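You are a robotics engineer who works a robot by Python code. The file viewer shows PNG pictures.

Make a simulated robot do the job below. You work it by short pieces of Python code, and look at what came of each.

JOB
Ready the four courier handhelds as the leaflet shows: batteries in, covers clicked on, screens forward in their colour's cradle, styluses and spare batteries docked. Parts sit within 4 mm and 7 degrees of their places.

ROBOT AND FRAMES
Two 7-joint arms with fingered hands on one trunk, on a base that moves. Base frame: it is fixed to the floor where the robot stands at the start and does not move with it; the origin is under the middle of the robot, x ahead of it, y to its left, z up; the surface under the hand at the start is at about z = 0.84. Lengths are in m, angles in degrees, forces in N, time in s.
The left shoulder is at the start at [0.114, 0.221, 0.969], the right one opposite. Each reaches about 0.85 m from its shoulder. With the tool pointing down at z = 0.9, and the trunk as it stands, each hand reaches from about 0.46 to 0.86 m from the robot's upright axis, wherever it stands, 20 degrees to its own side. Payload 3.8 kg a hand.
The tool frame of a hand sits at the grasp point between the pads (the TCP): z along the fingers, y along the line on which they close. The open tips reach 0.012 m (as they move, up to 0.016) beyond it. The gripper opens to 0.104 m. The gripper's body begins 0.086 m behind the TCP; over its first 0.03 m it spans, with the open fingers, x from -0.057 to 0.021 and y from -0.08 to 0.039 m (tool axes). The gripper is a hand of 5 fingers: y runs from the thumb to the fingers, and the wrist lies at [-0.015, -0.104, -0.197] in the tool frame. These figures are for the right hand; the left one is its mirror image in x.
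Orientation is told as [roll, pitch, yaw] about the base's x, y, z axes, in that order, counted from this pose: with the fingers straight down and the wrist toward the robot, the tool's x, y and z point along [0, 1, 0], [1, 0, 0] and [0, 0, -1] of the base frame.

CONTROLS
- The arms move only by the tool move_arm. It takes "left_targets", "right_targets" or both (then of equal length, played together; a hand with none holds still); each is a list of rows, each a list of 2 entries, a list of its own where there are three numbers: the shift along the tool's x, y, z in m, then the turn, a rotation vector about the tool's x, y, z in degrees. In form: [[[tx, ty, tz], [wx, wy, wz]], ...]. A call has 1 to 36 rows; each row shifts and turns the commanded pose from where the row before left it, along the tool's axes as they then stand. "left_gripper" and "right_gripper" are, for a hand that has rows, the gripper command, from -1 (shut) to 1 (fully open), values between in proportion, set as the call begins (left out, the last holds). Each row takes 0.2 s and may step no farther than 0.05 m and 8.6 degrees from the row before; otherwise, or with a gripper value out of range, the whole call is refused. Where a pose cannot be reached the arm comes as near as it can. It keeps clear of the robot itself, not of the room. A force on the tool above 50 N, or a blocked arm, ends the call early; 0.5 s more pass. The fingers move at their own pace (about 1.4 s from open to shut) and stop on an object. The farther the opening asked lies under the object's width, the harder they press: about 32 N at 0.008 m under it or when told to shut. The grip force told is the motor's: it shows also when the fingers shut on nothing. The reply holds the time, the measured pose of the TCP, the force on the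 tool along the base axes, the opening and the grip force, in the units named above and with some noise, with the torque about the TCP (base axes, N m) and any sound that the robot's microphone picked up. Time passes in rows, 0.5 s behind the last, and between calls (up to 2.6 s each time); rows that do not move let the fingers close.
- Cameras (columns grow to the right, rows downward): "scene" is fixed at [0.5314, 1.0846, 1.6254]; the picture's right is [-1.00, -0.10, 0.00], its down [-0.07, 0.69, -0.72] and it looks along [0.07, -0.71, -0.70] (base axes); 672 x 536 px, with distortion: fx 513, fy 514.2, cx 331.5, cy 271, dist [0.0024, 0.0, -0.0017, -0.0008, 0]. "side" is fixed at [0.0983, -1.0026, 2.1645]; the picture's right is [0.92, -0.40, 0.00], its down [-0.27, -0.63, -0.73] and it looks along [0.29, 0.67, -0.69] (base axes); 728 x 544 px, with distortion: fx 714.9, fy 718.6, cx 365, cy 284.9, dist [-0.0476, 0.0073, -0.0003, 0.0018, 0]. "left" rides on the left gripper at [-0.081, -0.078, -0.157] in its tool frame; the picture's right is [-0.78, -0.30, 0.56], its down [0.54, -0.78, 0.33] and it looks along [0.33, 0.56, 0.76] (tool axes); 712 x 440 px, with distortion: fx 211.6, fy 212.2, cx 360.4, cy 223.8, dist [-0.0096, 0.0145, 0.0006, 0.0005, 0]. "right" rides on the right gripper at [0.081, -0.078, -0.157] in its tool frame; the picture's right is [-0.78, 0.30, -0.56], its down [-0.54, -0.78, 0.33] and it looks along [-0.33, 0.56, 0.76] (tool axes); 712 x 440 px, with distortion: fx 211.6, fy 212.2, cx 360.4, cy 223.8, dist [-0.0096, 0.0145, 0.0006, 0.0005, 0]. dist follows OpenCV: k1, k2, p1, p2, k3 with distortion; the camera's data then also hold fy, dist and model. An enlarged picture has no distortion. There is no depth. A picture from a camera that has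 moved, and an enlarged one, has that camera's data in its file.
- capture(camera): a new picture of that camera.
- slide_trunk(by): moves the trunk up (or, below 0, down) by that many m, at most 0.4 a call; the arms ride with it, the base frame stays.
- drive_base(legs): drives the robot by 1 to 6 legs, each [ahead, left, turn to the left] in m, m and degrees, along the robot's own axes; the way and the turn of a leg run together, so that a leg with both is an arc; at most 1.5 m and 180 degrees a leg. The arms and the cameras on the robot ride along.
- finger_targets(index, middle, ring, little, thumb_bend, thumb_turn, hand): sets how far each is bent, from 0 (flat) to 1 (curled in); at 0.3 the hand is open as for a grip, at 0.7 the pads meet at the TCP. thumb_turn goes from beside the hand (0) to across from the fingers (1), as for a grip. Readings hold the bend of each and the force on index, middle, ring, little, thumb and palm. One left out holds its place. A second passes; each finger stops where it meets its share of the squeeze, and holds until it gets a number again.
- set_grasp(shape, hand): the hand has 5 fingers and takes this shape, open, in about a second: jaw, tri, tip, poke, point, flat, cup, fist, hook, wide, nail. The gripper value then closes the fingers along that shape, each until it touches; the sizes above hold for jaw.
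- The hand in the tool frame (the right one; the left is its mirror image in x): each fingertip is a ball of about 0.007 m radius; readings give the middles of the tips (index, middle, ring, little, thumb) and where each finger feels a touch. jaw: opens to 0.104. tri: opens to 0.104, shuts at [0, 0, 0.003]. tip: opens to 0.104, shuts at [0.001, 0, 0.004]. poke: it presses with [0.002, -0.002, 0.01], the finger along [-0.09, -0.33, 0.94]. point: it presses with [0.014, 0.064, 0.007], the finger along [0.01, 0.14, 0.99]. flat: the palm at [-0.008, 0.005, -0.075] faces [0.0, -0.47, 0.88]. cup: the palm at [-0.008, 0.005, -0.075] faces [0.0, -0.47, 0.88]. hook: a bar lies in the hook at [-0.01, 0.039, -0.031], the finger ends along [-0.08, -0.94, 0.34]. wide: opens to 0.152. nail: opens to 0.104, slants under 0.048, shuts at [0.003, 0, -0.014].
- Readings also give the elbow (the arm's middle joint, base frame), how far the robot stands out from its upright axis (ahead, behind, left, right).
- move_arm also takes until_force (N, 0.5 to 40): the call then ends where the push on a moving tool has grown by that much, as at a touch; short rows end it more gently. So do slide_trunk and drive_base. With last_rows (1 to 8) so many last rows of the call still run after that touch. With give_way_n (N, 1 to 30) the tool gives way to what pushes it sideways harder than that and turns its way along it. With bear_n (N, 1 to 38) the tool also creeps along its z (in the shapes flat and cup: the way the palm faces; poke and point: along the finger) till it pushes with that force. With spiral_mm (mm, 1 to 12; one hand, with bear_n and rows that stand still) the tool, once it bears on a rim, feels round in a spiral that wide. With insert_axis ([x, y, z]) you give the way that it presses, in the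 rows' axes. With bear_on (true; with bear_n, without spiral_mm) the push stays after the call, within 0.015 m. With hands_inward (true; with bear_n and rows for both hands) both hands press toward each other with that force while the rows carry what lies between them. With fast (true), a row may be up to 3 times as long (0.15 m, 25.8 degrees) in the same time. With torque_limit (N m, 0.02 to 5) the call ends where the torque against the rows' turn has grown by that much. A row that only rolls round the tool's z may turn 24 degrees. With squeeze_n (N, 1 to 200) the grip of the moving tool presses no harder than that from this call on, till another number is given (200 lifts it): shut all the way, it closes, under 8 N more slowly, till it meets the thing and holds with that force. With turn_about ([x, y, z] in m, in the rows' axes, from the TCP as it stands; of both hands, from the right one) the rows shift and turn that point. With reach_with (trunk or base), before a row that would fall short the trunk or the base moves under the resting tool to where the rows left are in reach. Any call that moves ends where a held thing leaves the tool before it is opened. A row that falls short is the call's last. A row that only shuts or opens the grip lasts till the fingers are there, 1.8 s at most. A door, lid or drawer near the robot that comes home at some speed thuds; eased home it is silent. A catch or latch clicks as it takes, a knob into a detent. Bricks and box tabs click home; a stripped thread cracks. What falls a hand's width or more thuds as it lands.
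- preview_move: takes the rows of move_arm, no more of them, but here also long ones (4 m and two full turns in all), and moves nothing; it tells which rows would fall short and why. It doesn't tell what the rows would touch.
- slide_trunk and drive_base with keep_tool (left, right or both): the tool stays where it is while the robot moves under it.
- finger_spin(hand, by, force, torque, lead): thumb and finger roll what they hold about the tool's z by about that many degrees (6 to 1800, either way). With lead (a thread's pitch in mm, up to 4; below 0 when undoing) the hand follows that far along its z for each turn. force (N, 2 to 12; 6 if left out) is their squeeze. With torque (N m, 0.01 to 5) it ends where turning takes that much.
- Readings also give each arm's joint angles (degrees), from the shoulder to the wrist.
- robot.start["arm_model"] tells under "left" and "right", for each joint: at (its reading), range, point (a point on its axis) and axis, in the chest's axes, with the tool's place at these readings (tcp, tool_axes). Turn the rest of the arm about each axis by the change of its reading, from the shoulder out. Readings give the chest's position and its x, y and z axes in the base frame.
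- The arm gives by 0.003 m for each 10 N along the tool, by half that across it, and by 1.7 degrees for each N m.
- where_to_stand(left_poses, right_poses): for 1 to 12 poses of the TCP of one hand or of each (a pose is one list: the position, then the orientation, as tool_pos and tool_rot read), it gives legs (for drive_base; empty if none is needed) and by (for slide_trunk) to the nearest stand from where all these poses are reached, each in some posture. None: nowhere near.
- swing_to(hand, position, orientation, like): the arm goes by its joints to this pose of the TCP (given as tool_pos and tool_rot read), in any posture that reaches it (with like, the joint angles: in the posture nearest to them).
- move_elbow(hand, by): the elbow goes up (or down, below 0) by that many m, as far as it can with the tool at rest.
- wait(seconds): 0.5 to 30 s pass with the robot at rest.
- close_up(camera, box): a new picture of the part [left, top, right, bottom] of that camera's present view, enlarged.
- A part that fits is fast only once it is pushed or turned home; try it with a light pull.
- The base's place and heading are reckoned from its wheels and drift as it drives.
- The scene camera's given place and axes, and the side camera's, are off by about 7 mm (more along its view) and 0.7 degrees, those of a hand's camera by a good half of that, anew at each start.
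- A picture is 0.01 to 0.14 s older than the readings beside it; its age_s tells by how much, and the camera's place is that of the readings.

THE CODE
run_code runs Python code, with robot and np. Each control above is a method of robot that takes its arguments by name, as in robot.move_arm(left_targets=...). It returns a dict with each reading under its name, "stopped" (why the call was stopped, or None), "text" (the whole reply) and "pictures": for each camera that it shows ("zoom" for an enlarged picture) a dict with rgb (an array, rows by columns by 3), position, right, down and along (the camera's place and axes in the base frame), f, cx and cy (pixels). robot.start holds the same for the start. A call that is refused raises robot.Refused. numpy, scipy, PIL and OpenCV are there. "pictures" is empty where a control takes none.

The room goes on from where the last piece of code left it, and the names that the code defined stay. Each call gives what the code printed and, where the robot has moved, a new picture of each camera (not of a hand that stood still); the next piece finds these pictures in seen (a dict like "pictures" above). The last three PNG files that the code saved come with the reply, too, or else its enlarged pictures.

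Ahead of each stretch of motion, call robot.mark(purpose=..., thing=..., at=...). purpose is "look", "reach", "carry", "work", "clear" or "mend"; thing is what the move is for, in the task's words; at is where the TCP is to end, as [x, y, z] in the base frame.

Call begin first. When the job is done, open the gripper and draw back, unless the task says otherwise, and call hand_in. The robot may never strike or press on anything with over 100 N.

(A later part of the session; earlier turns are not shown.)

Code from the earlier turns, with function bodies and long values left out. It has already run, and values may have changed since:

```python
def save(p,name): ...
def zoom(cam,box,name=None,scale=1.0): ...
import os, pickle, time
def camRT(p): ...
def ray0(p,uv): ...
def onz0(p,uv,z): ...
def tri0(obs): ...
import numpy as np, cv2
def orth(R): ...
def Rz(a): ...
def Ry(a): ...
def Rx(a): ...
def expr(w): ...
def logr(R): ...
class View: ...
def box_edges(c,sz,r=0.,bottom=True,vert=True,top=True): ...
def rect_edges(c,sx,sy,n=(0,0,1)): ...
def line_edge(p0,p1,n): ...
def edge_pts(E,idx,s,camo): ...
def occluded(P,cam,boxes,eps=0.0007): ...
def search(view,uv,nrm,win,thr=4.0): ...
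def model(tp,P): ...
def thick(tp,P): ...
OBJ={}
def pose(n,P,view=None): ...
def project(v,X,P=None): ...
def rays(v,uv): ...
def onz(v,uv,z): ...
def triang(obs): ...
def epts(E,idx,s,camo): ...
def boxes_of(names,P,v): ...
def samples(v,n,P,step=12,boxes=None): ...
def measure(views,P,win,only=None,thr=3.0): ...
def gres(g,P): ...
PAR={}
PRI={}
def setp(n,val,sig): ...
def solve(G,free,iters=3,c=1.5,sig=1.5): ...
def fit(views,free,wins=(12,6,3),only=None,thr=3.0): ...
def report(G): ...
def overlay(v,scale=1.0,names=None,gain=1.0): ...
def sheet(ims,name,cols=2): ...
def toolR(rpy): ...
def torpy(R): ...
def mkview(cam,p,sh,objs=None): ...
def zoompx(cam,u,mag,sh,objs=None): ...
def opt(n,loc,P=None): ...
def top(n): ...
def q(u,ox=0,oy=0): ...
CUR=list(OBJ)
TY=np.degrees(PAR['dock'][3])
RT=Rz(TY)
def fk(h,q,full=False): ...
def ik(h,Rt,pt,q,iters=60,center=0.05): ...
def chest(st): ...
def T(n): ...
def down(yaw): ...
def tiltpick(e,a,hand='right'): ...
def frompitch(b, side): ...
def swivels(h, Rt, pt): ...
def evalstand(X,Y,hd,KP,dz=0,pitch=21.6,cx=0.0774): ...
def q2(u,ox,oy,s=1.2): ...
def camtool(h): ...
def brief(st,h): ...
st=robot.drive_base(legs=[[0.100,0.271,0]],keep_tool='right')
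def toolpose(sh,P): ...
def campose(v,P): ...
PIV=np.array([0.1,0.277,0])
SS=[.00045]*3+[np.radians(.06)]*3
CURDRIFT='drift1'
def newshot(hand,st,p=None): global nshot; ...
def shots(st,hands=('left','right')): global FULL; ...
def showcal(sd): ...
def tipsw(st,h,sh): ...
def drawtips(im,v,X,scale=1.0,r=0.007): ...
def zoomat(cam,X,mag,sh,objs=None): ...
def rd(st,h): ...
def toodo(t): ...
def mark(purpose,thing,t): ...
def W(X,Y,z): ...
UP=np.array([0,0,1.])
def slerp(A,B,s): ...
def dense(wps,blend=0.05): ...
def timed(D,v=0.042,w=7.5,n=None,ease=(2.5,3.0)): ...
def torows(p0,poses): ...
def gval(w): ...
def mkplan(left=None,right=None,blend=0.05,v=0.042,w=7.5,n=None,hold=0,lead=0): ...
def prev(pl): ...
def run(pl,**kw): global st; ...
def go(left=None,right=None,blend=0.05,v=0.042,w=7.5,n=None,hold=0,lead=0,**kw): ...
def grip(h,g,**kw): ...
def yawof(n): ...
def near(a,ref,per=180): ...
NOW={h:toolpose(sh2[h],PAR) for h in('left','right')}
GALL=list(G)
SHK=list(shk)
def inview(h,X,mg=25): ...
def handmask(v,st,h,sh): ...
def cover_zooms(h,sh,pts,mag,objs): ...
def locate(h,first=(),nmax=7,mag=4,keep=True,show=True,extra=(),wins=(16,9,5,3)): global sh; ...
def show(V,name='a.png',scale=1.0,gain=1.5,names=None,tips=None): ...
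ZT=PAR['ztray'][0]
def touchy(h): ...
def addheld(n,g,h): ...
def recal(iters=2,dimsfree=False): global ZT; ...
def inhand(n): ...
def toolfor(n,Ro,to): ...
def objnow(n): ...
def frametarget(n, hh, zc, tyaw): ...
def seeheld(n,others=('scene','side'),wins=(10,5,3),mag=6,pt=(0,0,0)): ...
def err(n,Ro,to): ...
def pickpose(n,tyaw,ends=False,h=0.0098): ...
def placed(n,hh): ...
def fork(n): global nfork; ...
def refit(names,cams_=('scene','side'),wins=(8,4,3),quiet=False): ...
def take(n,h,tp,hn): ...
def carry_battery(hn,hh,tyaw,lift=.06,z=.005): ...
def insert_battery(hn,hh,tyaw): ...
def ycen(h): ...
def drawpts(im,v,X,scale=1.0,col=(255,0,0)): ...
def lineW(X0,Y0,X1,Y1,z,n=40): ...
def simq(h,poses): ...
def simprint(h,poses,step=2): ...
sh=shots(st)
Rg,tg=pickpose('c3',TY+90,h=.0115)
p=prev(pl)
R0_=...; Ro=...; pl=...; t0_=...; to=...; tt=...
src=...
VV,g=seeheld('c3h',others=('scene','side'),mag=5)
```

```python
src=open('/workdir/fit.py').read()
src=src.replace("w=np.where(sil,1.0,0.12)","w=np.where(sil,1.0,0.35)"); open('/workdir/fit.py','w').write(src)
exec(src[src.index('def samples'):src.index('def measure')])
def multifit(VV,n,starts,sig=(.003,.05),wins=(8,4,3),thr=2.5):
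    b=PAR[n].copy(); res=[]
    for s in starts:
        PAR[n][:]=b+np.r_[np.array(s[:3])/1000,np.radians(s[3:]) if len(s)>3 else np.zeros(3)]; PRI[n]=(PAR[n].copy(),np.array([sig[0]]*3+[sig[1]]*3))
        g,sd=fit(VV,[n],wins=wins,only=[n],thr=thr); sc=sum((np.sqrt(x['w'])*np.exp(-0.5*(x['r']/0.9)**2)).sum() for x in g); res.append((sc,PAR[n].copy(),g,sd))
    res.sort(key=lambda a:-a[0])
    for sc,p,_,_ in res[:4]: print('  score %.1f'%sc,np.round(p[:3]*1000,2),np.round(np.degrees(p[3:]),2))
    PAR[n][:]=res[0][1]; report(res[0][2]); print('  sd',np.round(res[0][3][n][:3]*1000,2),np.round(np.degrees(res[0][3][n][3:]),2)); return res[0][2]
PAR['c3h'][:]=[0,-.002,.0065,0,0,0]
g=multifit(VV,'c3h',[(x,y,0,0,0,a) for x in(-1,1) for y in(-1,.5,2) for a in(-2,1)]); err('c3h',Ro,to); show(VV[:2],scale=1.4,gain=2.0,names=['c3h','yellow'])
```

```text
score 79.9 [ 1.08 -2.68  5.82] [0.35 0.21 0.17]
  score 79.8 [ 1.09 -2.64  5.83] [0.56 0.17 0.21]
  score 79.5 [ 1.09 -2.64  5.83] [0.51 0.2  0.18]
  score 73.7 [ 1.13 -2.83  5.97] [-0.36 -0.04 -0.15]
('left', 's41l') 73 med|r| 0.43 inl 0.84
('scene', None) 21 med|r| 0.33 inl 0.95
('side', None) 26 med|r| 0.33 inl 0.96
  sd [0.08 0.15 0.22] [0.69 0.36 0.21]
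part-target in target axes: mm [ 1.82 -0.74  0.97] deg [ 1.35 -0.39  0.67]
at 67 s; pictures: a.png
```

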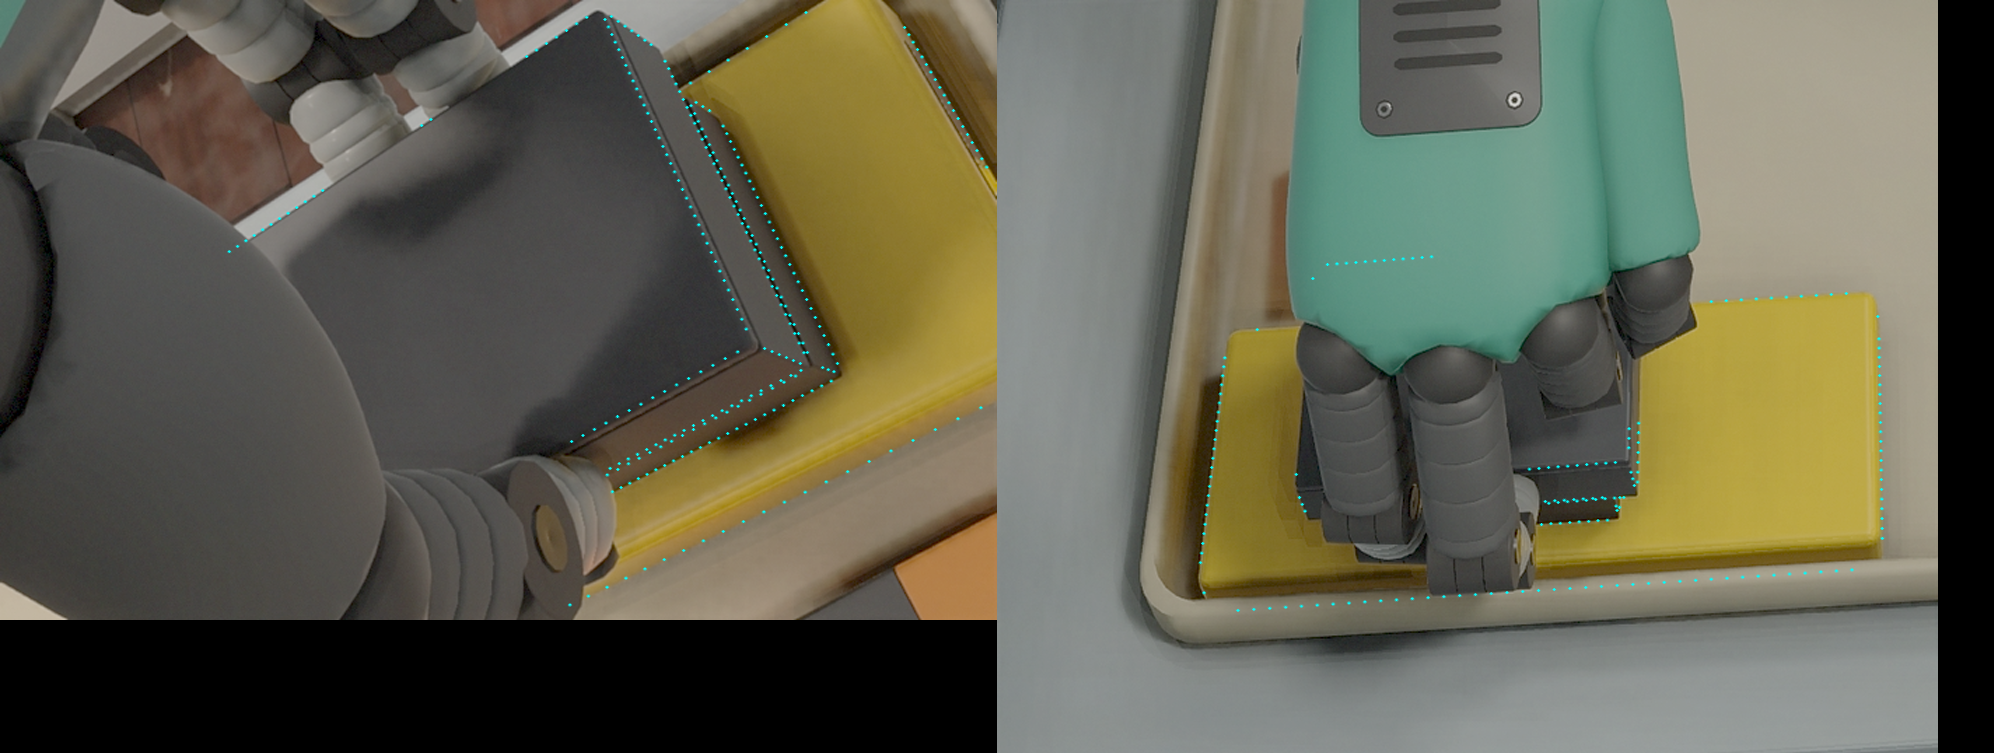

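```python
CH=PAR['d_cov'][2]/2
def lower_cover(hn,hh,tyaw,f=6):
    Ro,to=frametarget(hn,hh,CH,tyaw); Rt,tt=toolfor(hn,Ro,to)
    run({'left':[(Rt,tt+z*.001*UP) for z in(16,14,12.5,11,9.5,7.5,5,2.5,.5,-1,-2)]},until_force=f)
    V=locate('left',first=[to],keep=False); err(hn,Ro,to); return Ro,to
def viewheld(n,others=('scene','side'),mag=5,pt=(0,0,0)):
    h=OBJ[n]['hand']; R,t=objnow(n); t=t+R@np.array(pt); VV=[]
    for c in (h,)+tuple(others):
        v=zoomat(c,t,mag if c==h else 6,sh,CUR+[n]); v.mask=handmask(v,st,'left',sh)|handmask(v,st,'right',sh); VV.append(v)
    return VV
Ro,to=lower_cover('c3h','yellow',TY+90)
VV=viewheld('c3h'); g=multifit(VV,'c3h',[(0,0,0),(0,0,-1),(0,1,0)],wins=(5,3)); err('c3h',Ro,to); show(VV,scale=1.1,gain=2.0,names=['c3h','yellow'])
```

```text
[left 11 rows t=69.9] stop=None dev(mm)=[0.8 0.3 0.4] [-0.4  0.2  0.2] F=[-0.2, 1.1, 3.8] w=0.0369 ff=[13.5, 15.0, 0.0, 0.0, 28.7, 0.0] q=[90, 34, -112, 41, 71, -84, 112] el=[0.49 0.57 1.17]
   > left joints allow a turn about the tool's z of: [90.0, -10.0]
   > heard: snap
locate left: n=292 med=0.46 inl=0.71 vis-read=[-0.93  0.56 -0.35] [-0.08 -0.02  0.07] sd=[0.1  0.07 0.22] vis-cmd=[-0.67 -0.03  0.43] [ 0.09  0.02 -0.08]
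part-target in target axes: mm [-0.15 -0.17 -1.15] deg [ 0.26 -0.29  0.1 ]
  score 71.3 [ 1.14 -2.81  5.25] [ 0.97 -0.15  0.2 ]
  score 69.6 [ 1.01 -2.74  5.43] [ 0.8  -0.51  0.43]
  score 67.8 [ 0.9  -2.65  5.59] [ 0.87 -0.84  0.64]
('left', 's43l') 69 med|r| 0.29 inl 0.68
('scene', None) 23 med|r| 0.35 inl 0.70
('side', None) 32 med|r| 0.37 inl 0.97
  sd [0.09 0.1  0.17] [0.68 0.32 0.2 ]
part-target in target axes: mm [-0.1  -0.04 -0.59] deg [ 0.87 -0.65  0.14]
at 70 s; pictures: scene, left, side, a.png
```

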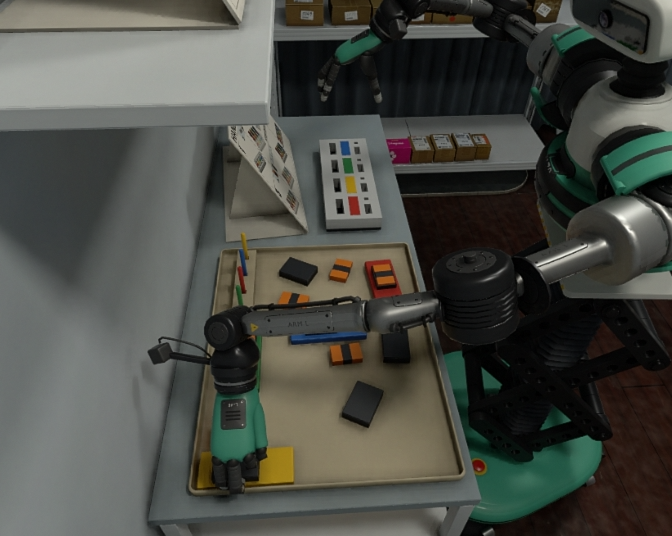

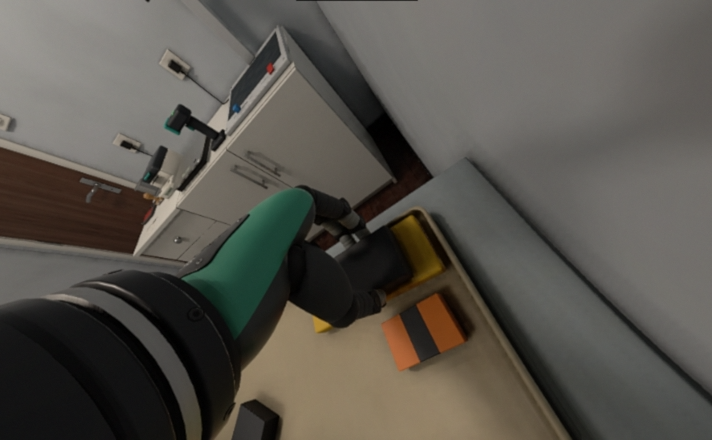

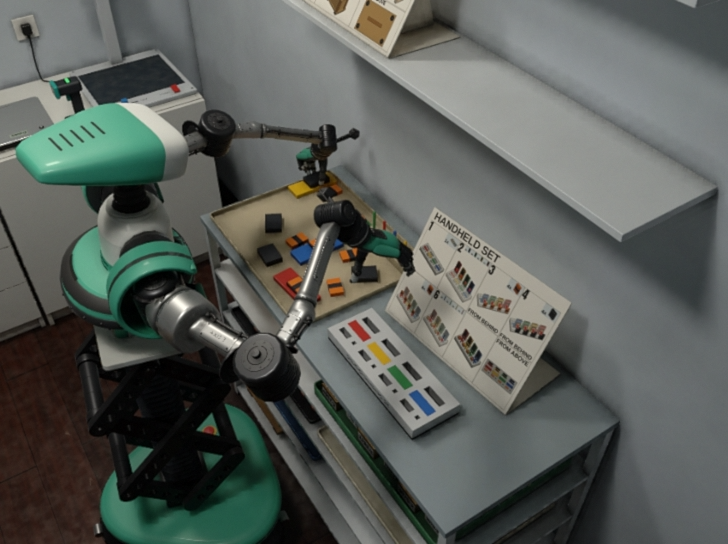

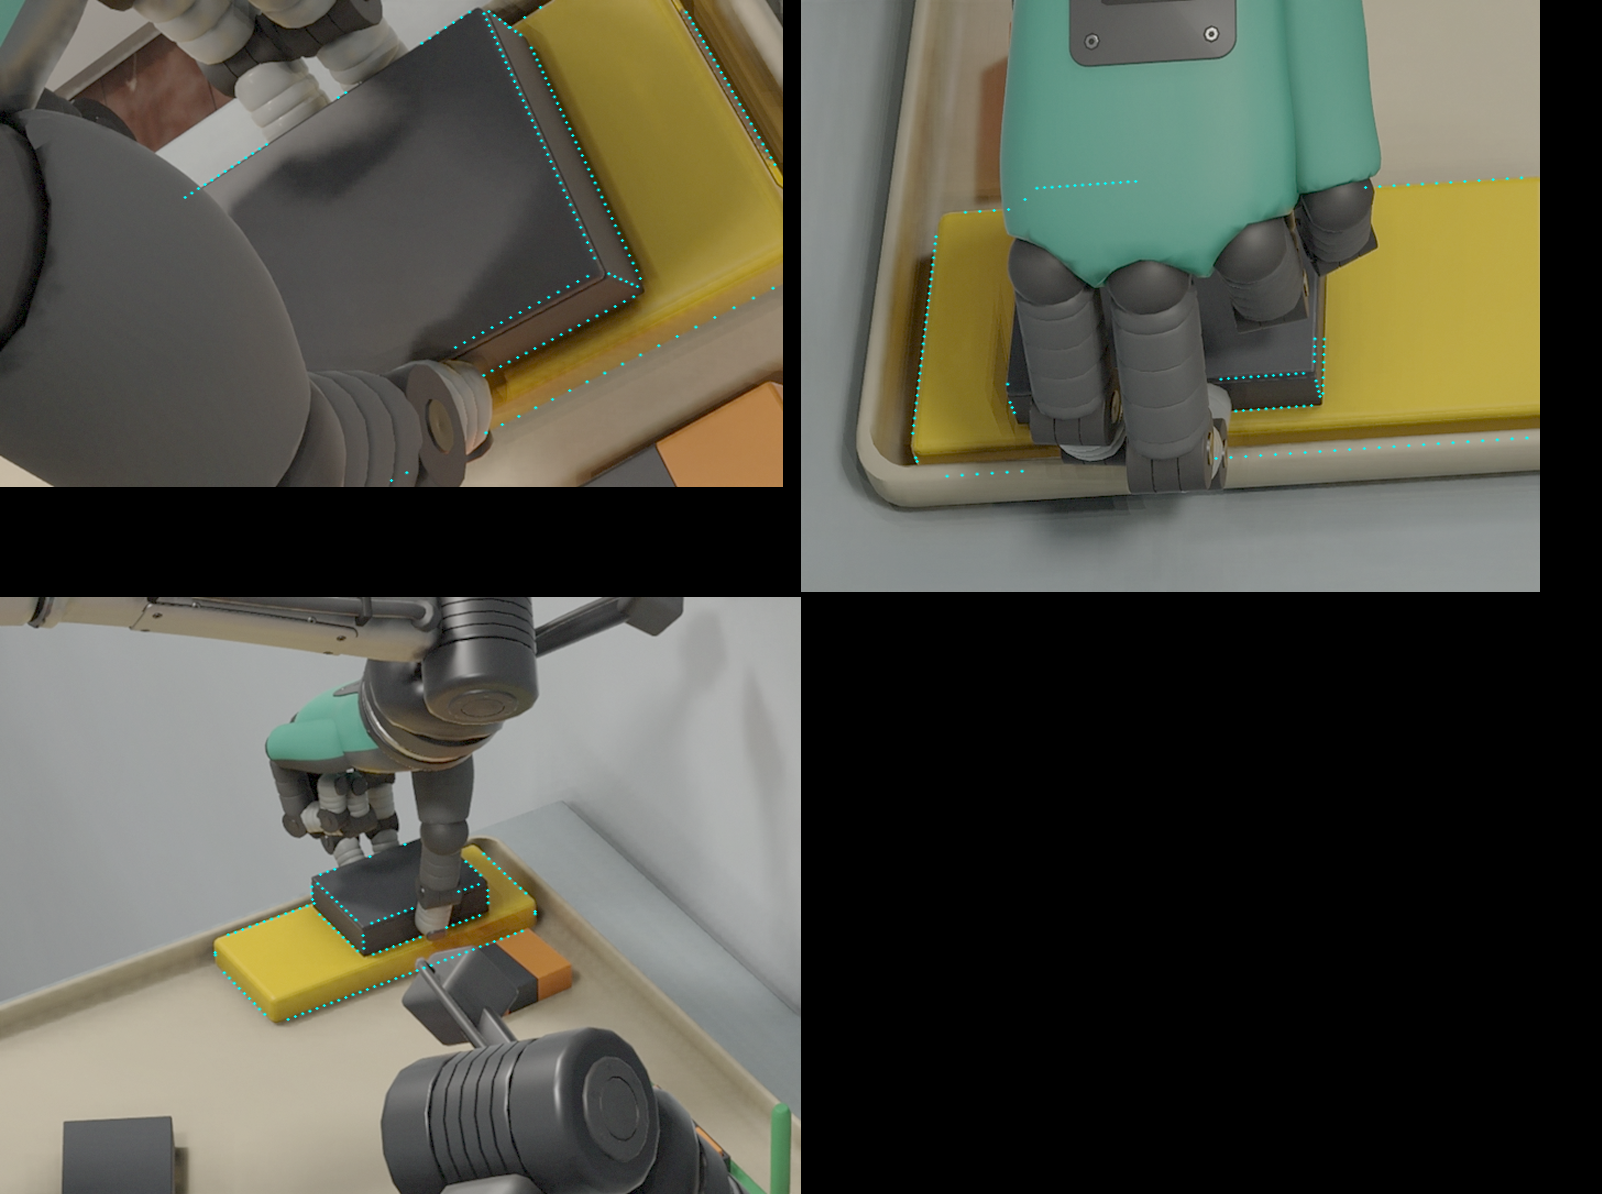

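```python
def chestW():
    Rc,tc=chest(st); e=PAR[CURDRIFT]; Q=Rz(np.degrees(e[2])); return Q@Rc,Q@(tc-PIV)+PIV+np.array([e[0],e[1],0])
H0=np.array([[0,-1,0],[1,0,0],[0,0,1.]]).T
def hoR(tau,psi,phi): return RT@Rz(psi)@Ry(phi)@Rx(-tau)@H0
def leftfor(Rh,p): return np.c_[-Rh[:,0],Rh[:,1],-Rh[:,2]],p+Rh@np.array([.014,0,.0224])
def rightfor(Rh,p,hx=.0635): return np.c_[-Rh[:,1],Rh[:,2],-Rh[:,0]],p+Rh@np.array([hx,0,0])
Rc,tc=chestW(); res=[]; t0=time.time()
SL=np.radians([[42,23,-21,82,18,-76,25],[60,60,-60,100,50,-60,60]]); SR=np.radians([[60,50,-40,110,-80,70,-80],[30,50,-20,110,-60,60,-60],[80,70,-70,110,-100,70,-120]])
def best(h,pose_,S):
    o=[ik(h,Rc.T@pose_[0],Rc.T@(pose_[1]-tc),s,iters=25,center=.02) for s in S]; o=[x for x in o if x[1]<1e-3]
    if not o: return -1,None,None
    x=max(o,key=lambda a:a[2]); return x[2],np.round(np.degrees(x[0])).astype(int),np.round((Rc@x[3][3]+tc)@RT,2)
for X,Y in((.60,.20),(.62,.27),(.56,.2)):
  for tau in(35,50,65):
    for psi in(-25,0,25):
      for phi in(0,-20):
        Rh=hoR(tau,psi,phi); p=W(X,Y,1.02); a=best('left',leftfor(Rh,p),SL); b=best('right',rightfor(Rh,p),SR)
        rot=np.degrees(np.linalg.norm(logr(rightfor(Rh,p)[0].T@down(TY)))); rl=np.degrees(np.linalg.norm(logr(leftfor(Rh,p)[0].T@down(TY+40))))
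        res.append((min(a[0],b[0]),X,Y,tau,psi,phi,a,b,rot,rl))
res.sort(key=lambda r:-r[0])
for r in res[:22]: print('%.0f'%r[0],r[1:6],'L',r[6][1],r[6][2],'R',r[7][1],r[7][2],'rot %.0f %.0f'%r[8:])
print(time.time()-t0)
```

```text
25 (0.62, 0.27, 35, -25, 0) L [ 32  26  -9 119  60 -90  33] [0.38 0.56 0.98] R [  92   52 -106  113 -134  -22 -147] [ 0.31 -0.22  1.18] rot 83 73
19 (0.62, 0.27, 50, -25, 0) L [ 25  23  -1 115  69 -85  30] [0.35 0.56 0.96] R [ 122   42 -128  114 -122  -17 -140] [ 0.33 -0.18  1.29] rot 75 80
17 (0.6, 0.2, 35, -25, 0) L [ 34  19 -18 121  50 -90  40] [0.39 0.52 0.97] R [  96   64 -111  115 -147  -30 -135] [ 0.25 -0.25  1.19] rot 83 73
17 (0.6, 0.2, 50, -25, -20) L [ 14  18  -6 125  62 -64  19] [0.3  0.54 0.93] R [ 69  65 -71 127 -67  18 124] [ 0.24 -0.25  1.14] rot 83 89
16 (0.62, 0.27, 50, -25, -20) L [ 12  23   4 122  75 -68  12] [0.29 0.57 0.94] R [  67   50  -70  123 -102   20  156] [ 0.3  -0.21  1.11] rot 83 89
14 (0.62, 0.27, 35, -25, -20) L [ 14  27  -1 130  58 -70  20] [0.31 0.58 0.95] R [ 51  51 -61 118 -39  17  83] [ 0.26 -0.21  1.07] rot 92 80
13 (0.56, 0.2, 35, -25, 0) L [ 30  20 -18 129  49 -92  44] [0.37 0.53 0.96] R [  92   71 -108  124 -151  -27 -135] [ 0.22 -0.26  1.18] rot 83 73
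13 (0.62, 0.27, 65, 0, 0) L [  5  14   6 131  54 -69  47] [0.26 0.53 0.92] R [ 74  26 -58  86 -66  67 129] [ 0.38 -0.12  1.11] rot 93 75
12 (0.6, 0.2, 35, -25, -20) L [ 18  21 -14 132  44 -70  28] [0.32 0.54 0.94] R [ 39  61 -48 120 -28  26  74] [ 0.21 -0.23  1.08] rot 92 80
12 (0.62, 0.27, 65, -25, -20) L [ 12  18   7 112  89 -70   5] [0.29 0.54 0.93] R [  47   23  -40  122 -125   66  160] [ 0.32 -0.1   1.01] rot 75 99
12 (0.6, 0.2, 65, -25, -20) L [ 12  14  -2 117  79 -64  10] [0.29 0.52 0.92] R [  54   48  -45  128 -108   51  160] [ 0.28 -0.2   1.08] rot 75 99
11 (0.62, 0.27, 65, 0, -20) L [  6  71 -22 133  -2 -11 124] [0.29 0.73 1.1 ] R [ 68  35 -57 104 -76  55 123] [ 0.35 -0.16  1.1 ] rot 98 83
11 (0.62, 0.27, 50, 0, 0) L [ 14  19  -1 133  43 -81  53] [0.3  0.54 0.93] R [ 68  32 -59  86 -48  60 113] [ 0.36 -0.14  1.09] rot 97 63
11 (0.6, 0.2, 65, 0, 0) L [  6  10  -6 133  40 -66  54] [0.26 0.5  0.91] R [ 72  38 -57  92 -59  70 125] [ 0.35 -0.17  1.12] rot 93 75
10 (0.6, 0.2, 35, 25, 0) L [  65   37  -63  133   27 -100  119] [0.46 0.58 1.09] R [ 74  17 -63  40 -27 105  88] [ 0.4  -0.07  1.11] rot 123 38
10 (0.6, 0.2, 50, 0, 0) L [ 17  14 -14 134  30 -81  60] [0.31 0.51 0.93] R [ 65  42 -57  90 -42  65 110] [ 0.32 -0.18  1.1 ] rot 97 63
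9 (0.6, 0.2, 65, 0, -20) L [ 20  59 -39 135  -1 -24 114] [0.32 0.69 1.05] R [ 65  47 -54 109 -66  57 116] [ 0.3  -0.2   1.11] rot 98 83
9 (0.56, 0.2, 50, -25, -20) L [  7  19  -6 134  60 -64  22] [0.27 0.55 0.92] R [ 67  72 -71 135 -71  15 129] [ 0.21 -0.26  1.15] rot 83 89
8 (0.6, 0.2, 35, 25, -20) L [ 18   6 -43 136 -33 -92  71] [0.3  0.46 0.92] R [ 71  23 -61  52 -27 102  71] [ 0.38 -0.1   1.1 ] rot 133 45
7 (0.62, 0.27, 35, 25, 0) L [  25   14  -21  137    4 -104   74] [0.35 0.5  0.94] R [ 78   2 -63  25 -30 105  86] [ 0.42 -0.01  1.13] rot 123 38
7 (0.56, 0.2, 65, -25, -20) L [  4  14  -1 125  78 -63  11] [0.25 0.53 0.92] R [  49   52  -42  137 -110   51  165] [ 0.26 -0.21  1.07] rot 75 99
6 (0.6, 0.2, 50, -25, 0) L [ 27  17 -10 118  60 -83  37] [0.36 0.52 0.95] R [ 132   51 -141  117 -135  -25 -131] [ 0.28 -0.21  1.3 ] rot 75 80
2.6149251461029053
at 70 s; pictures: none, as the robot has not moved
```

```python
res=[]; t0=time.time()
def simmin(h,wps,start=None,q0=None):
    D=timed(dense([start or NOW[h]]+wps),w=8,v=.05); q=np.radians(st[h+'_joint angles']) if q0 is None else q0; mg=99;er=0;dq=0;ez=9
    for R,t in D:
        q2,e,m,P=ik(h,Rc.T@R,Rc.T@(t-tc),q,iters=12,center=.02); dq=max(dq,np.degrees(abs(q2-q).max())); q=q2; mg=min(mg,m);er=max(er,e)
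    return m,er,dq,q,(Rc@P[3]+tc)@RT
NOW['right']=toolpose(sh['right'],PAR)
for X,Y,Z in((.62,.25,1.02),(.66,.25,1.02),(.62,.2,1.0)):
  for tau in(25,40,55):
    for psi in(-40,-25,-10):
      for phi in(0,20):
        Rh=hoR(tau,psi,phi); p=W(X,Y,Z); L=leftfor(Rh,p); Rr_=rightfor(Rh,p)
        a=simmin('left',[(NOW['left'][0],NOW['left'][1]+.08*UP),L]); b=simmin('right',[Rr_])
        rot=np.degrees(np.linalg.norm(logr(Rr_[0].T@down(TY))))
        if a[1]<2e-3 and b[1]<2e-3: res.append((min(a[0],b[0]),X,Y,Z,tau,psi,phi,a,b,rot))
res.sort(key=lambda r:-r[0])
for r in res[:20]: print('%.0f'%r[0],r[1:7],'L',np.round(np.degrees(r[7][3])).astype(int),'dq%.0f'%r[7][2],np.round(r[7][4],2),'R',np.round(np.degrees(r[8][3])).astype(int),'dq%.0f'%r[8][2],np.round(r[8][4],2),'rot %.0f'%r[9])
print(time.time()-t0)
```

```text
33 (0.62, 0.25, 1.02, 25, -25, 20) L [ 94  49 -81 102  95 -70  50] dq13 [0.46 0.62 1.2 ] R [  85   53 -106  107 -126  -35 -139] dq15 [ 0.3  -0.22  1.16] rot 83
31 (0.66, 0.25, 1.02, 40, -40, 20) L [ 85  42 -73  81 111 -74  24] dq11 [0.47 0.6  1.17] R [  73   53  -83  113 -132   -2 -133] dq9 [ 0.29 -0.22  1.13] rot 66
25 (0.62, 0.25, 1.02, 40, -25, 0) L [ 86  66 -82 118  93 -39  46] dq14 [0.4  0.69 1.18] R [ 109   51 -122  114 -127  -24 -146] dq46 [ 0.31 -0.21  1.23] rot 80
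25 (0.62, 0.2, 1.0, 40, -40, 20) L [ 83  41 -75  89 106 -67  33] dq12 [0.48 0.59 1.16] R [  81   65  -96  119 -126  -11 -139] dq10 [ 0.24 -0.25  1.16] rot 66
25 (0.66, 0.25, 1.02, 25, -25, 0) L [ 92  57 -83 111  82 -52  50] dq13 [0.43 0.66 1.19] R [  81   49  -99  100 -139  -36 -145] dq10 [ 0.31 -0.21  1.14] rot 89
24 (0.66, 0.25, 1.02, 40, -25, 0) L [ 85  61 -80 108  98 -41  39] dq14 [0.41 0.68 1.17] R [ 110   44 -123  104 -128  -28 -141] dq50 [ 0.33 -0.19  1.24] rot 80
22 (0.62, 0.25, 1.02, 40, -40, 20) L [ 85  48 -75  92 111 -70  29] dq12 [0.46 0.62 1.17] R [  63   57  -73  122 -141    3 -129] dq9 [ 0.26 -0.23  1.11] rot 66
21 (0.66, 0.25, 1.02, 55, -40, 0) L [ 70  53 -64  89 127 -55   5] dq13 [0.43 0.65 1.13] R [  92   48  -92  116 -120   18 -151] dq7 [ 0.32 -0.2   1.19] rot 60
20 (0.62, 0.25, 1.02, 25, -25, 0) L [ 92  61 -84 120  78 -52  56] dq14 [0.42 0.67 1.2 ] R [  72   55  -91  109 -144  -32 -145] dq10 [ 0.28 -0.22  1.13] rot 89
19 (0.62, 0.25, 1.02, 55, -40, 0) L [ 70  60 -68 100 128 -49   7] dq14 [0.41 0.67 1.14] R [  88   53  -87  125 -129   22 -144] dq7 [ 0.3  -0.22  1.18] rot 60
14 (0.62, 0.2, 1.0, 25, -40, 20) L [ 90  37 -80  92  97 -72  35] dq12 [0.49 0.57 1.18] R [  27   57  -48  118 -150  -15 -136] dq33 [ 0.19 -0.22  1.04] rot 75
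14 (0.62, 0.2, 1.0, 40, -40, 0) L [ 80  53 -77 105 105 -45  24] dq13 [0.44 0.64 1.15] R [  60   65  -73  125 -150   -1 -141] dq9 [ 0.23 -0.24  1.12] rot 70
14 (0.66, 0.25, 1.02, 40, -40, 0) L [ 80  55 -72  96 113 -53  13] dq13 [0.43 0.65 1.16] R [  66   52  -74  118 -150    6 -139] dq8 [ 0.28 -0.21  1.11] rot 70
14 (0.66, 0.25, 1.02, 25, -40, 20) L [ 92  40 -78  84 102 -76  25] dq11 [0.48 0.58 1.19] R [  36   46  -52  113 -150   -7 -137] dq21 [ 0.24 -0.18  1.02] rot 75
13 (0.62, 0.25, 1.02, 25, -40, 20) L [ 92  45 -79  96 101 -74  31] dq12 [0.47 0.61 1.19] R [  26   48  -46  122 -151   -5 -140] dq31 [ 0.2  -0.19  1.01] rot 75
11 (0.62, 0.2, 1.0, 55, -40, 0) L [ 68  52 -68  98 121 -45  12] dq14 [0.43 0.65 1.12] R [  91   61  -94  125 -114   14 -161] dq8 [ 0.27 -0.24  1.19] rot 60
11 (0.66, 0.25, 1.02, 25, -40, 0) L [ 89  54 -79 103  98 -54  23] dq13 [0.44 0.65 1.18] R [  40   48  -56  115 -153  -10 -152] dq22 [ 0.24 -0.19  1.03] rot 80
10 (0.62, 0.2, 1.0, 25, -40, 0) L [ 88  50 -82 110  88 -50  37] dq14 [0.45 0.63 1.18] R [  30   59  -51  120 -154  -18 -151] dq40 [ 0.19 -0.22  1.05] rot 80
9 (0.62, 0.25, 1.02, 25, -40, 0) L [ 90  59 -81 113  95 -52  30] dq14 [0.43 0.67 1.19] R [  30   50  -50  123 -155   -7 -154] dq33 [ 0.21 -0.2   1.02] rot 80
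8 (0.62, 0.25, 1.02, 40, -40, 0) L [ 81  61 -75 107 112 -49  18] dq13 [0.42 0.67 1.17] R [  58   56  -68  127 -156   10 -136] dq10 [ 0.26 -0.22  1.1 ] rot 70
6.292819976806641
at 70 s; pictures: none, as the robot has not moved
```

```python
def adopt(hh,hn,cov,bat):
    # the handheld with its cover becomes the held thing
    fork(hh); R,t=pose(hh,PAR); Rt,tt=NOW['left']; Rcv,tcv=objnow(cov)
    OBJ[hn]=dict(tp='hhc',mode='held',hand='left',R0=Rt.T@R); setp(hn,np.r_[Rt.T@(t-tt),0,0,0],[.003]*3+[.1]*3)
    CUR.remove(hh); CUR.remove(bat)
PAR['d_covz'][0]=-0.0003
adopt('yellow','yL','c3h','by')
R0_,t0_=NOW['left']; mark('work','cover (light pull to check it holds)',t0_+.015*UP)
run({'left':[(R0_,t0_+z*UP) for z in(.002,.005,.010,.016,.016,.016,.016)]})
mark('reach','yellow handheld',rightfor(hoR(35,-35,20),W(.64,.25,1.02))[1])
st=robot.set_grasp(shape='tri',hand='right'); print(st['right_fingertips'],st['left_contact_force'])
V=locate('left',first=[to],keep=False)
VV=viewheld('yL',mag=3.5); g=multifit(VV,'yL',[(0,0,0),(0,0,2),(0,0,15)],wins=(8,5,3)); show(VV,scale=1.0,gain=1.8,names=['yL'])
```

```text
[left 7 rows t=71.3] stop=None dev(mm)=[ 1.3 -1.8 -2. ] [-0.2 -0.  -0. ] F=[0.2, -0.2, -2.2] w=0.0353 ff=[13.4, 14.3, 0.0, 0.0, 27.8, 0.0] q=[92, 36, -111, 43, 70, -85, 112] el=[0.49 0.57 1.17]
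   > left joints allow a turn about the tool's z of: [140.0, -10.0]
[[0.0092, 0.0583, 0.0028], [-0.0088, 0.0595, 0.0034], [-0.0251, -0.0073, -0.0516], [-0.037, -0.0087, -0.0571], [0.0001, -0.0599, 0.0018]] [-0.3, -0.3, -2.6]
locate left: n=170 med=0.26 inl=0.95 vis-read=[-0.68  0.84 -0.42] [-0.01 -0.01 -0.  ] sd=[0.21 0.17 0.47] vis-cmd=[ 0.36 -0.54 -1.89] [-0.13 -0.03 -0.01]
  score 203.8 [14.25 -3.33 22.69] [-0.55 -0.61  0.23]
  score 203.2 [14.25 -3.33 22.69] [-0.55 -0.61  0.23]
  score 72.8 [15.9  -3.37 34.69] [-1.55  0.94 -0.14]
('left', 's45l') 92 med|r| 0.45 inl 0.85
('scene', None) 100 med|r| 0.30 inl 0.97
('side', None) 72 med|r| 0.22 inl 0.99
  sd [0.05 0.06 0.1 ] [0.26 0.12 0.07]
at 72 s; pictures: scene, left, side, a.png
```

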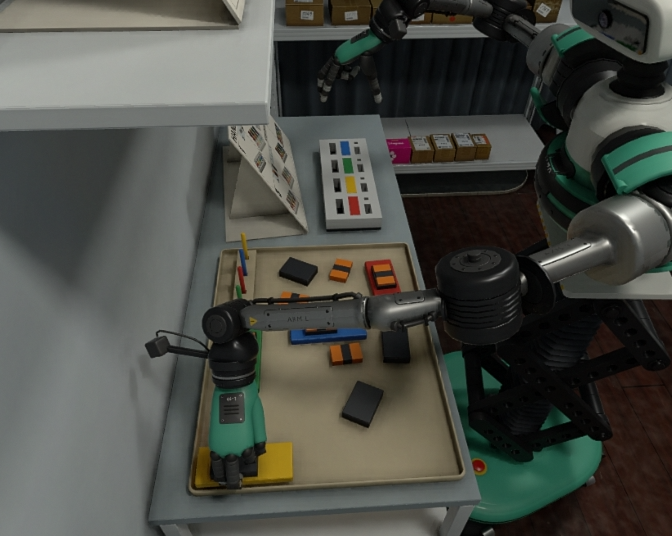

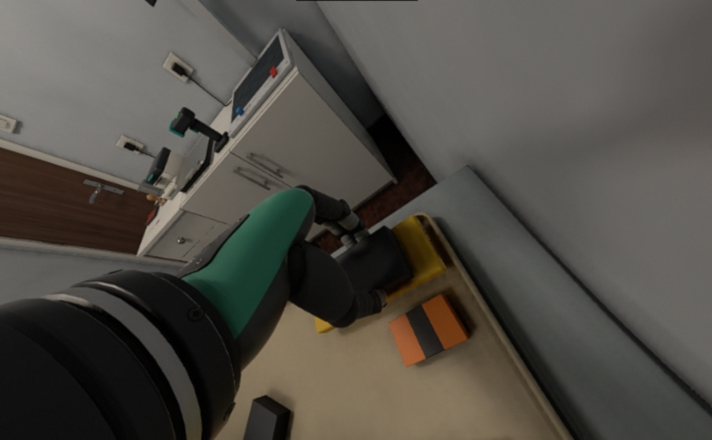

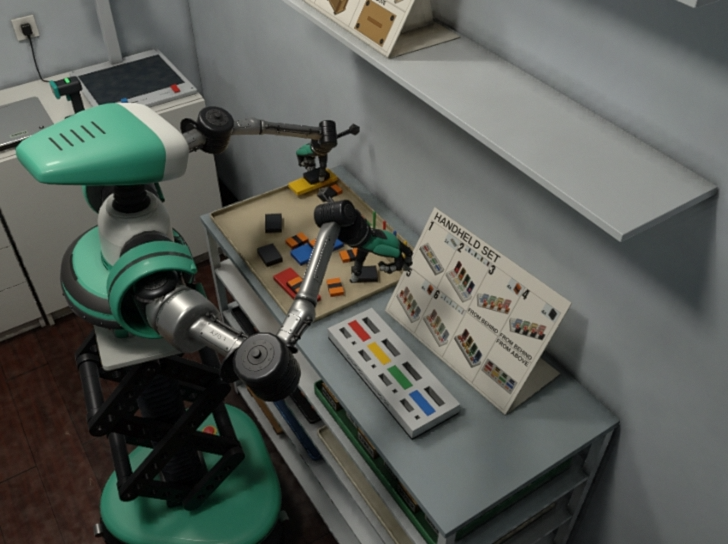

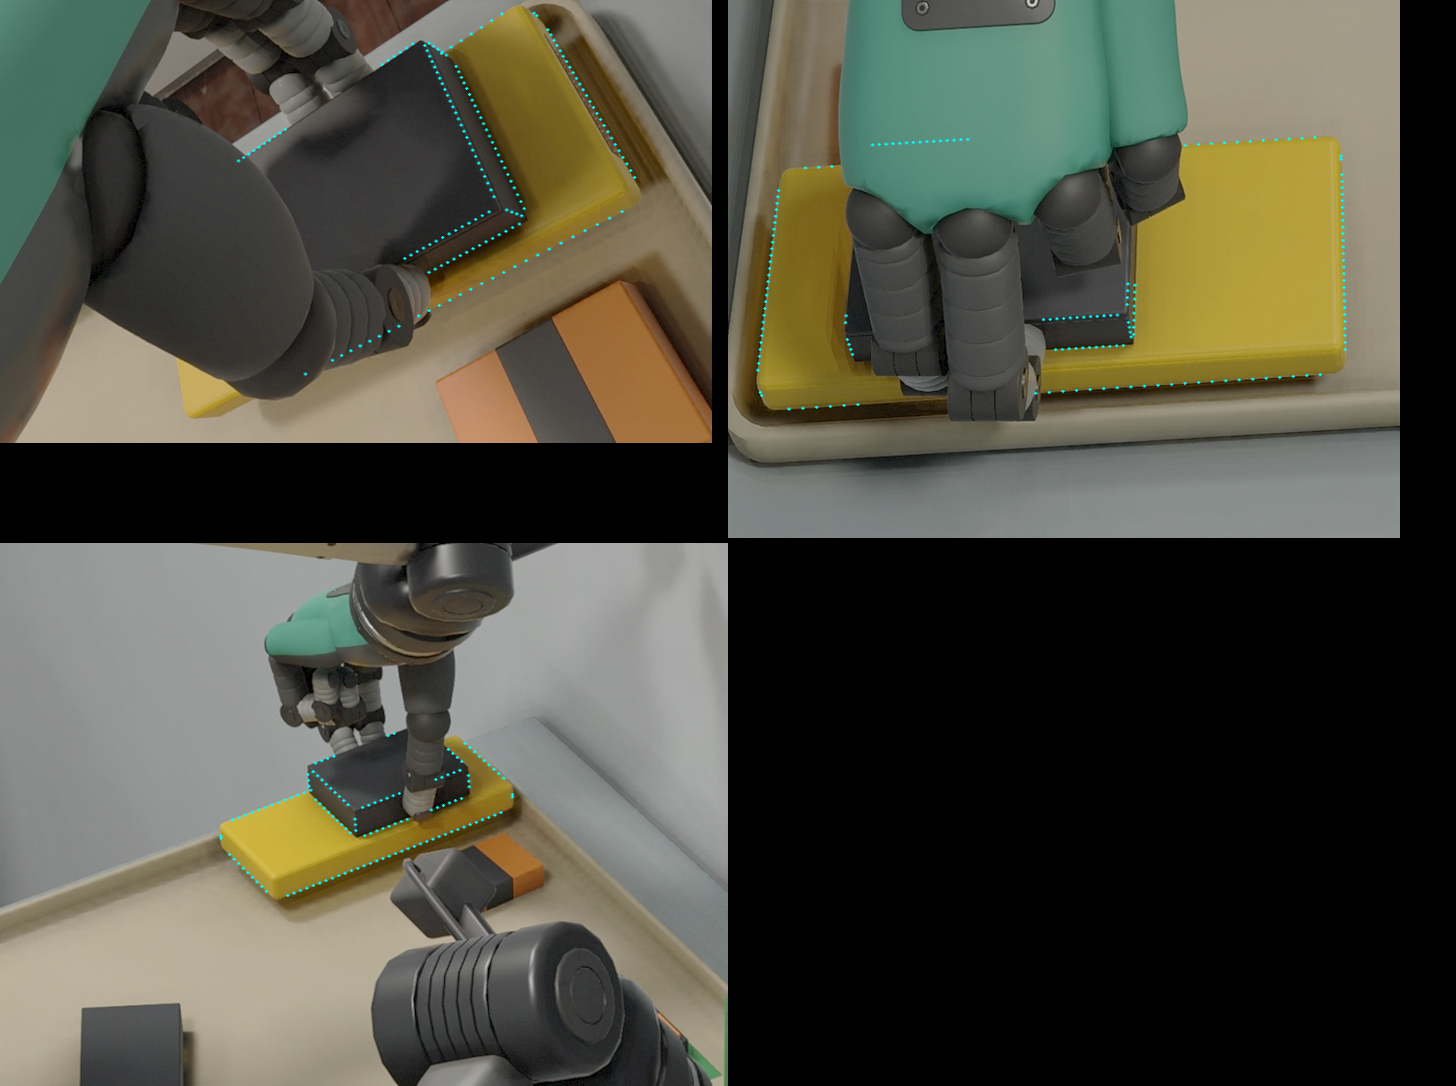

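```python
def spheres(h,w=None):
    tips=np.array(st[h+'_fingertips'],float); sx=-1 if h=='left' else 1; S=[]
    if w is not None:
        act=[i for i in range(4) if tips[i,2]>-0.025]; tips[act,1]=w/2+.007; tips[4,1]=-w/2-.008
    for i in range(4):
        S.append(np.r_[tips[i],.0075])
        if tips[i,2]>-0.025: S+= [np.r_[tips[i]+[0,.0135,-.008],.008],np.r_[tips[i]+[0,.024,-.028],.01]]
    th=tips[4]; S+=[np.r_[th,.0085],np.r_[th+[0,-.006,-.022],.0105],np.r_[(th+[0,-.04,-.085])/2+[0,-.006,-.005],.013]]
    for x,y,z,r in[(-.011,.027,-.037,.011),(-.028,.027,-.037,.011),(-.046,.02,-.042,.011),(.003,.018,-.08,.021),(-.037,.018,-.08,.021),(0,-.02,-.10,.025),(-.033,-.02,-.10,.025),(0,-.043,-.072,.017),(-.015,-.055,-.13,.037),(-.015,-.08,-.165,.04),(-.015,-.104,-.197,.048),(.085,-.085,-.168,.019),(.05,-.085,-.165,.01)]: S.append([sx*x,y,z,r])
    return np.array(S)
def heldpts(n):
    Rh,th=inhand(n); P=[]
    for c,s in model(OBJ[n]['tp'],PAR)[1]:
        g=[np.linspace(-a/2,a/2,max(2,int(a/.02)+1)) for a in s]; P+= [np.array(c)+[x,y,z] for x in g[0] for y in g[1] for z in g[2]]
    P=np.array(P)@Rh.T+th; return np.c_[P,np.zeros(len(P))]
LA,LB,LC=W(.686,.049,.844),W(.734,-.367,.844),W(.833,.065,1.105)
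e1=(LB-LA)/np.linalg.norm(LB-LA); e2=LC-LA; e2-=e1*(e2@e1); LH=np.linalg.norm(e2); e2/=LH
def obstacles(skip=()):
    O={'table':(RT,W(.69,.08,ZT-.4),np.array([.25,.6,.4])),'wall':(RT,W(1.44,0,1),np.array([.5,2,2])),'shelf':(RT,W(.83,.08,1.47),np.array([.116,.6,.012])),
       'leaflet':(np.c_[e1,e2,np.cross(e1,e2)],(LA+LB)/2+e2*LH/2,np.array([.21,LH/2,.003]))}
    for k,(X,Y,a,b) in dict(rimN=(.4625,.382,.003,.27),rimF=(.882,.382,.003,.27),rimL=(.672,.652,.21,.003),rimR=(.672,.113,.21,.003)).items(): O[k]=(RT,W(X,Y,ZT+.007),np.array([a,b,.007]))
    for n in CUR:
        if n in skip or OBJ[n]['mode']=='held': continue
        for i,b in enumerate(boxes_of([n],PAR,None)): O[n+('' if i==0 else f'.{i}')]=b
    return O
def clear(pl,held={},w={},skip=(),top=5,arms=True):
    O=obstacles(skip); out={}; C={}
    for h,poses in pl.items():
        S=spheres(h,w.get(h)); nS=len(S)
        if h in held: S=np.r_[S,heldpts(held[h])]
        sim=simq(h,poses) if arms else None; C[h]=[]
        for i,(R,t) in enumerate(poses):
            P=S[:,:3]@R.T+t; r=S[:,3]
            if arms:
                el,wr=RT@sim[i][3],RT@sim[i][4]; P=np.r_[P,[el+(wr-el)*s for s in(0,.3,.55,.8)]]; r=np.r_[r,.07,.04,.033,.033]
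            C[h].append((P,r))
            for k,(Rb,c,hh) in O.items():
                d=np.linalg.norm(np.maximum(abs((P-c)@Rb)-hh,0),axis=1)-r; j=d.argmin(); part='hand%d'%j if j<nS else 'held' if j<len(S) else 'arm%d'%(j-len(S))
                key=(h[0],k.split('.')[0],part[:4])
                if key not in out or d[j]<out[key][0]: out[key]=(d[j],i,part)
    if len(pl)==2:
        for i,((P,r),(Q,s)) in enumerate(zip(C['left'],C['right'])):
            d=np.linalg.norm(P[:,None]-Q[None],axis=2)-r[:,None]-s[None]; a,b=np.unravel_index(d.argmin(),d.shape)
            if ('lr',) not in out or d.min()<out[('lr',)][0]: out[('lr',)]=(d.min(),i,f'{a}-{b}')
    print('clearance:','; '.join(f"{'/'.join(k[:2])} {v[2]} {v[0]*1000:.0f}mm@{v[1]}" for k,v in sorted(out.items(),key=lambda a:a[1][0])[:top]))
RHO=hoR(35,-35,20); PHO=W(.64,.25,1.02)
LHO=toolfor('yL',RHO,PHO); RG=rightfor(RHO,PHO); RPRE=(RG[0],RG[1]+RHO[:,0]*.04)
R0_,t0_=NOW['left']
pl=mkplan(left=[(slerp(R0_,LHO[0],.08),t0_+W(-.03,-.02,.07)),LHO],right=[RPRE],blend=.05,hold=2)
clear(pl,held={'left':'yL'},w={'right':.044},top=8); simprint('right',pl['right'],3); print(prev(pl))
```

```text
clearance: l/rimL held 13mm@0; l/b1 held 17mm@0; l/rimF held 19mm@0; l/table held 25mm@0; l/wall hand22 28mm@0; lr 68-8 30mm@19; l/bb held 84mm@15; l/blue held 88mm@14
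0 [ 101   70  -76  120 -106   81 -130] err 0.0000 mg 24 el [ 0.22 -0.25  1.22] wr [ 0.48 -0.06  1.32]
3 [  98   73  -76  125 -106   67 -131] err 0.0000 mg 19 el [ 0.21 -0.26  1.21] wr [ 0.46 -0.06  1.29]
6 [  93   76  -77  128 -107   51 -133] err 0.0000 mg 16 el [ 0.19 -0.26  1.2 ] wr [ 0.45 -0.06  1.26]
9 [  88   77  -78  129 -110   34 -136] err 0.0000 mg 15 el [ 0.19 -0.26  1.19] wr [ 0.45 -0.06  1.22]
12 [  84   74  -82  128 -110   17 -141] err 0.0000 mg 16 el [ 0.2  -0.26  1.18] wr [ 0.46 -0.05  1.18]
15 [ 100   68 -107  123 -109   -5 -145] err 0.0000 mg 21 el [ 0.23 -0.25  1.2 ] wr [ 0.48 -0.04  1.14]
18 [  93   62 -105  118 -122  -17 -138] err 0.0000 mg 26 el [ 0.26 -0.24  1.19] wr [ 0.5  -0.03  1.1 ]
21 [  89   62 -101  117 -126  -17 -135] err 0.0000 mg 27 el [ 0.26 -0.24  1.18] wr [ 0.5  -0.03  1.1 ]
every row is in reach
left fingertips at the last pose, as now bent (base frame): [[0.619, 0.333, 1.036], [0.622, 0.347, 1.028], [0.633, 0.399, 1.083], [0.637, 0.411, 1.081], [0.572, 0.364, 1.051]]
right fingertips at the last pose, as now bent (base frame): [[0.596, 0.301, 1.122], [0.612, 0.295, 1.116], [0.583, 0.216, 1.09], [0.591, 0.206, 1.087], [0.545, 0.25, 1.03]]
at 72 s; pictures: scene, side
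```

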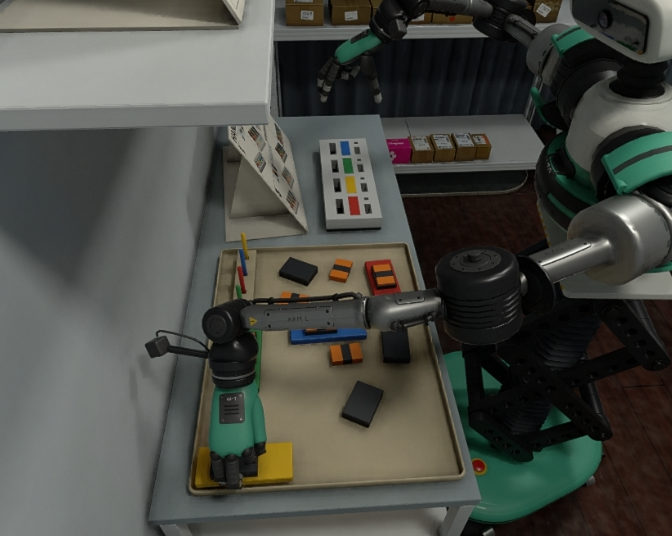

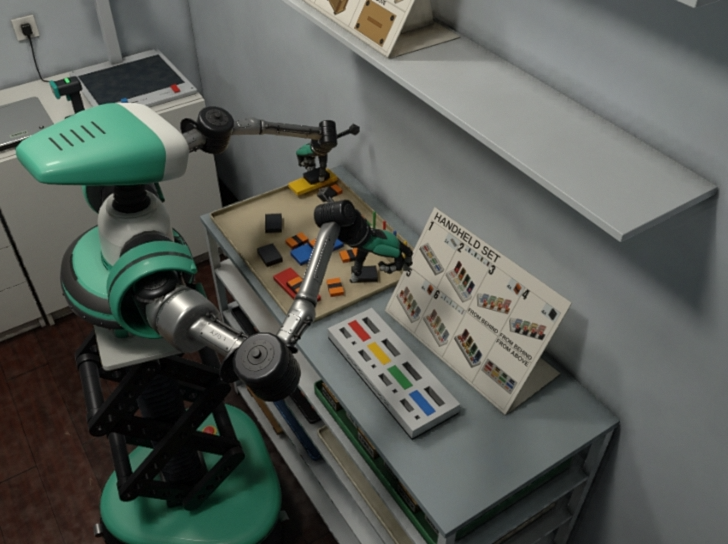

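```python
mark('carry','yellow handheld',LHO[1]); run(pl,right_gripper=gval(.044))
def locate2(first_l=(),first_r=(),keep=True):
    global sh
    sh=shots(st); out={}
    for h,first in(('left',first_l),('right',first_r)):
        cam=campose(FULL[h],PAR)[1]; ref=[n for n in CUR if OBJ[n]['mode']!='held']
        cand=[pose(n,PAR)[1] for n in ref if OBJ[n]['tp'] not in('sty','dock')]+[opt('dock',(0,y,0)) for y in(.13,.04,-.04,-.13)]
        pts=list(first)+sorted([c for c in cand if np.linalg.norm(c-cam)<0.65],key=lambda c:np.linalg.norm(c-cam))
        V=cover_zooms(h,sh,pts,4,CUR+HELD)[:7]
        for v in V: v.mask=handmask(v,st,'left',sh)|handmask(v,st,'right',sh)
        setp(sh[h],np.zeros(6),[.001]*3+[np.radians(.15)]*3)
        if V:
            g,sd=fit(V,[sh[h]],wins=(12,7,4,3),only=ref); r=np.concatenate([x['r'] for x in g]) if g else np.zeros(1); d=PAR[sh[h]].copy(); PRI[sh[h]]=(np.zeros(6),np.array(SS)); R,t=toolpose(sh[h],PAR)
            print(f'locate {h}: n={len(r)} med={np.median(abs(r)):.2f} inl={(abs(r)<1.2).mean():.2f} vis-read={np.round(d[:3]*1000,2)} {np.round(np.degrees(d[3:]),2)} sd={np.round(sd[sh[h]][:3]*1000,2)} vis-cmd={np.round((t-NOW[h][1])*1000,2)} {np.round(np.degrees(logr(R@NOW[h][0].T)),2)}')
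            if keep and (abs(r)<1.2).mean()>.75 and len(r)>150: GALL.extend(g); SHK.append(sh[h])
        NOW[h]=toolpose(sh[h],PAR); out[h]=V
    return out
HELD=['yL']
VO=locate2()
VV=viewheld('yL',others=('right','scene','side'),mag=3.5)
v=zoomat('right',objnow('yL')[1]+RHO[:,0]*.03,3.5,sh,CUR+HELD); v.mask=handmask(v,st,'left',sh)|handmask(v,st,'right',sh); VV[1]=v
g=multifit(VV,'yL',[(0,0,0)],wins=(8,5,3)); err('yL',RHO,PHO); show(VV,scale=1.0,gain=1.6,names=['yL'],tips='right')
```

```text
[left 22 rows t=77.9] stop=None dev(mm)=[-1.7  1.  -0.6] [ 0.3 -0.1 -0.1] F=[-0.5, -0.9, -2.2] w=0.0352 ff=[13.8, 14.5, 0.1, 0.0, 27.4, 0.1] q=[99, 47, -91, 92, 112, -63, 31] el=[0.46 0.62 1.21]
[right 22 rows t=77.9] stop=None dev(mm)=[1.  1.4 1.1] [-0.3  0.3  0.3] F=[0.5, -0.7, 0.0] w=0.0437 ff=[0.1, 0.1, 0.0, 0.1, 0.0, 0.0] q=[96, 61, -109, 117, -120, -19, -139] el=[ 0.27 -0.23  1.19]
   > left joints allow a turn about the tool's z of: [100.0, -120.0]
   > right joints allow a turn about the tool's z of: [10.0, -100.0]
locate left: n=853 med=0.30 inl=0.96 vis-read=[ 0.57 -0.64 -0.46] [-0.03  0.03 -0.03] sd=[0.24 0.22 0.17] vis-cmd=[-1.43 -0.14 -0.64] [ 0.34 -0.1   0.04]
locate right: n=1586 med=0.27 inl=0.93 vis-read=[ 0.31 -0.57 -1.05] [-0.08  0.02 -0.07] sd=[0.19 0.13 0.14] vis-cmd=[ 1.04  0.06 -0.49] [-0.17  0.17  0.23]
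  score 196.6 [14.27 -3.51 23.57] [-0.48 -0.19  1.72]
('left', 's47l') 105 med|r| 0.96 inl 0.65
('right', 's48r') 52 med|r| 0.36 inl 0.92
('scene', None) 102 med|r| 0.32 inl 0.90
('side', None) 28 med|r| 0.49 inl 0.96
  sd [0.08 0.06 0.07] [0.2  0.09 0.08]
part-target in target axes: mm [-0.14 -1.13 -2.06] deg [0.13 0.72 1.66]
at 78 s; pictures: scene, right, left, side, a.png
```

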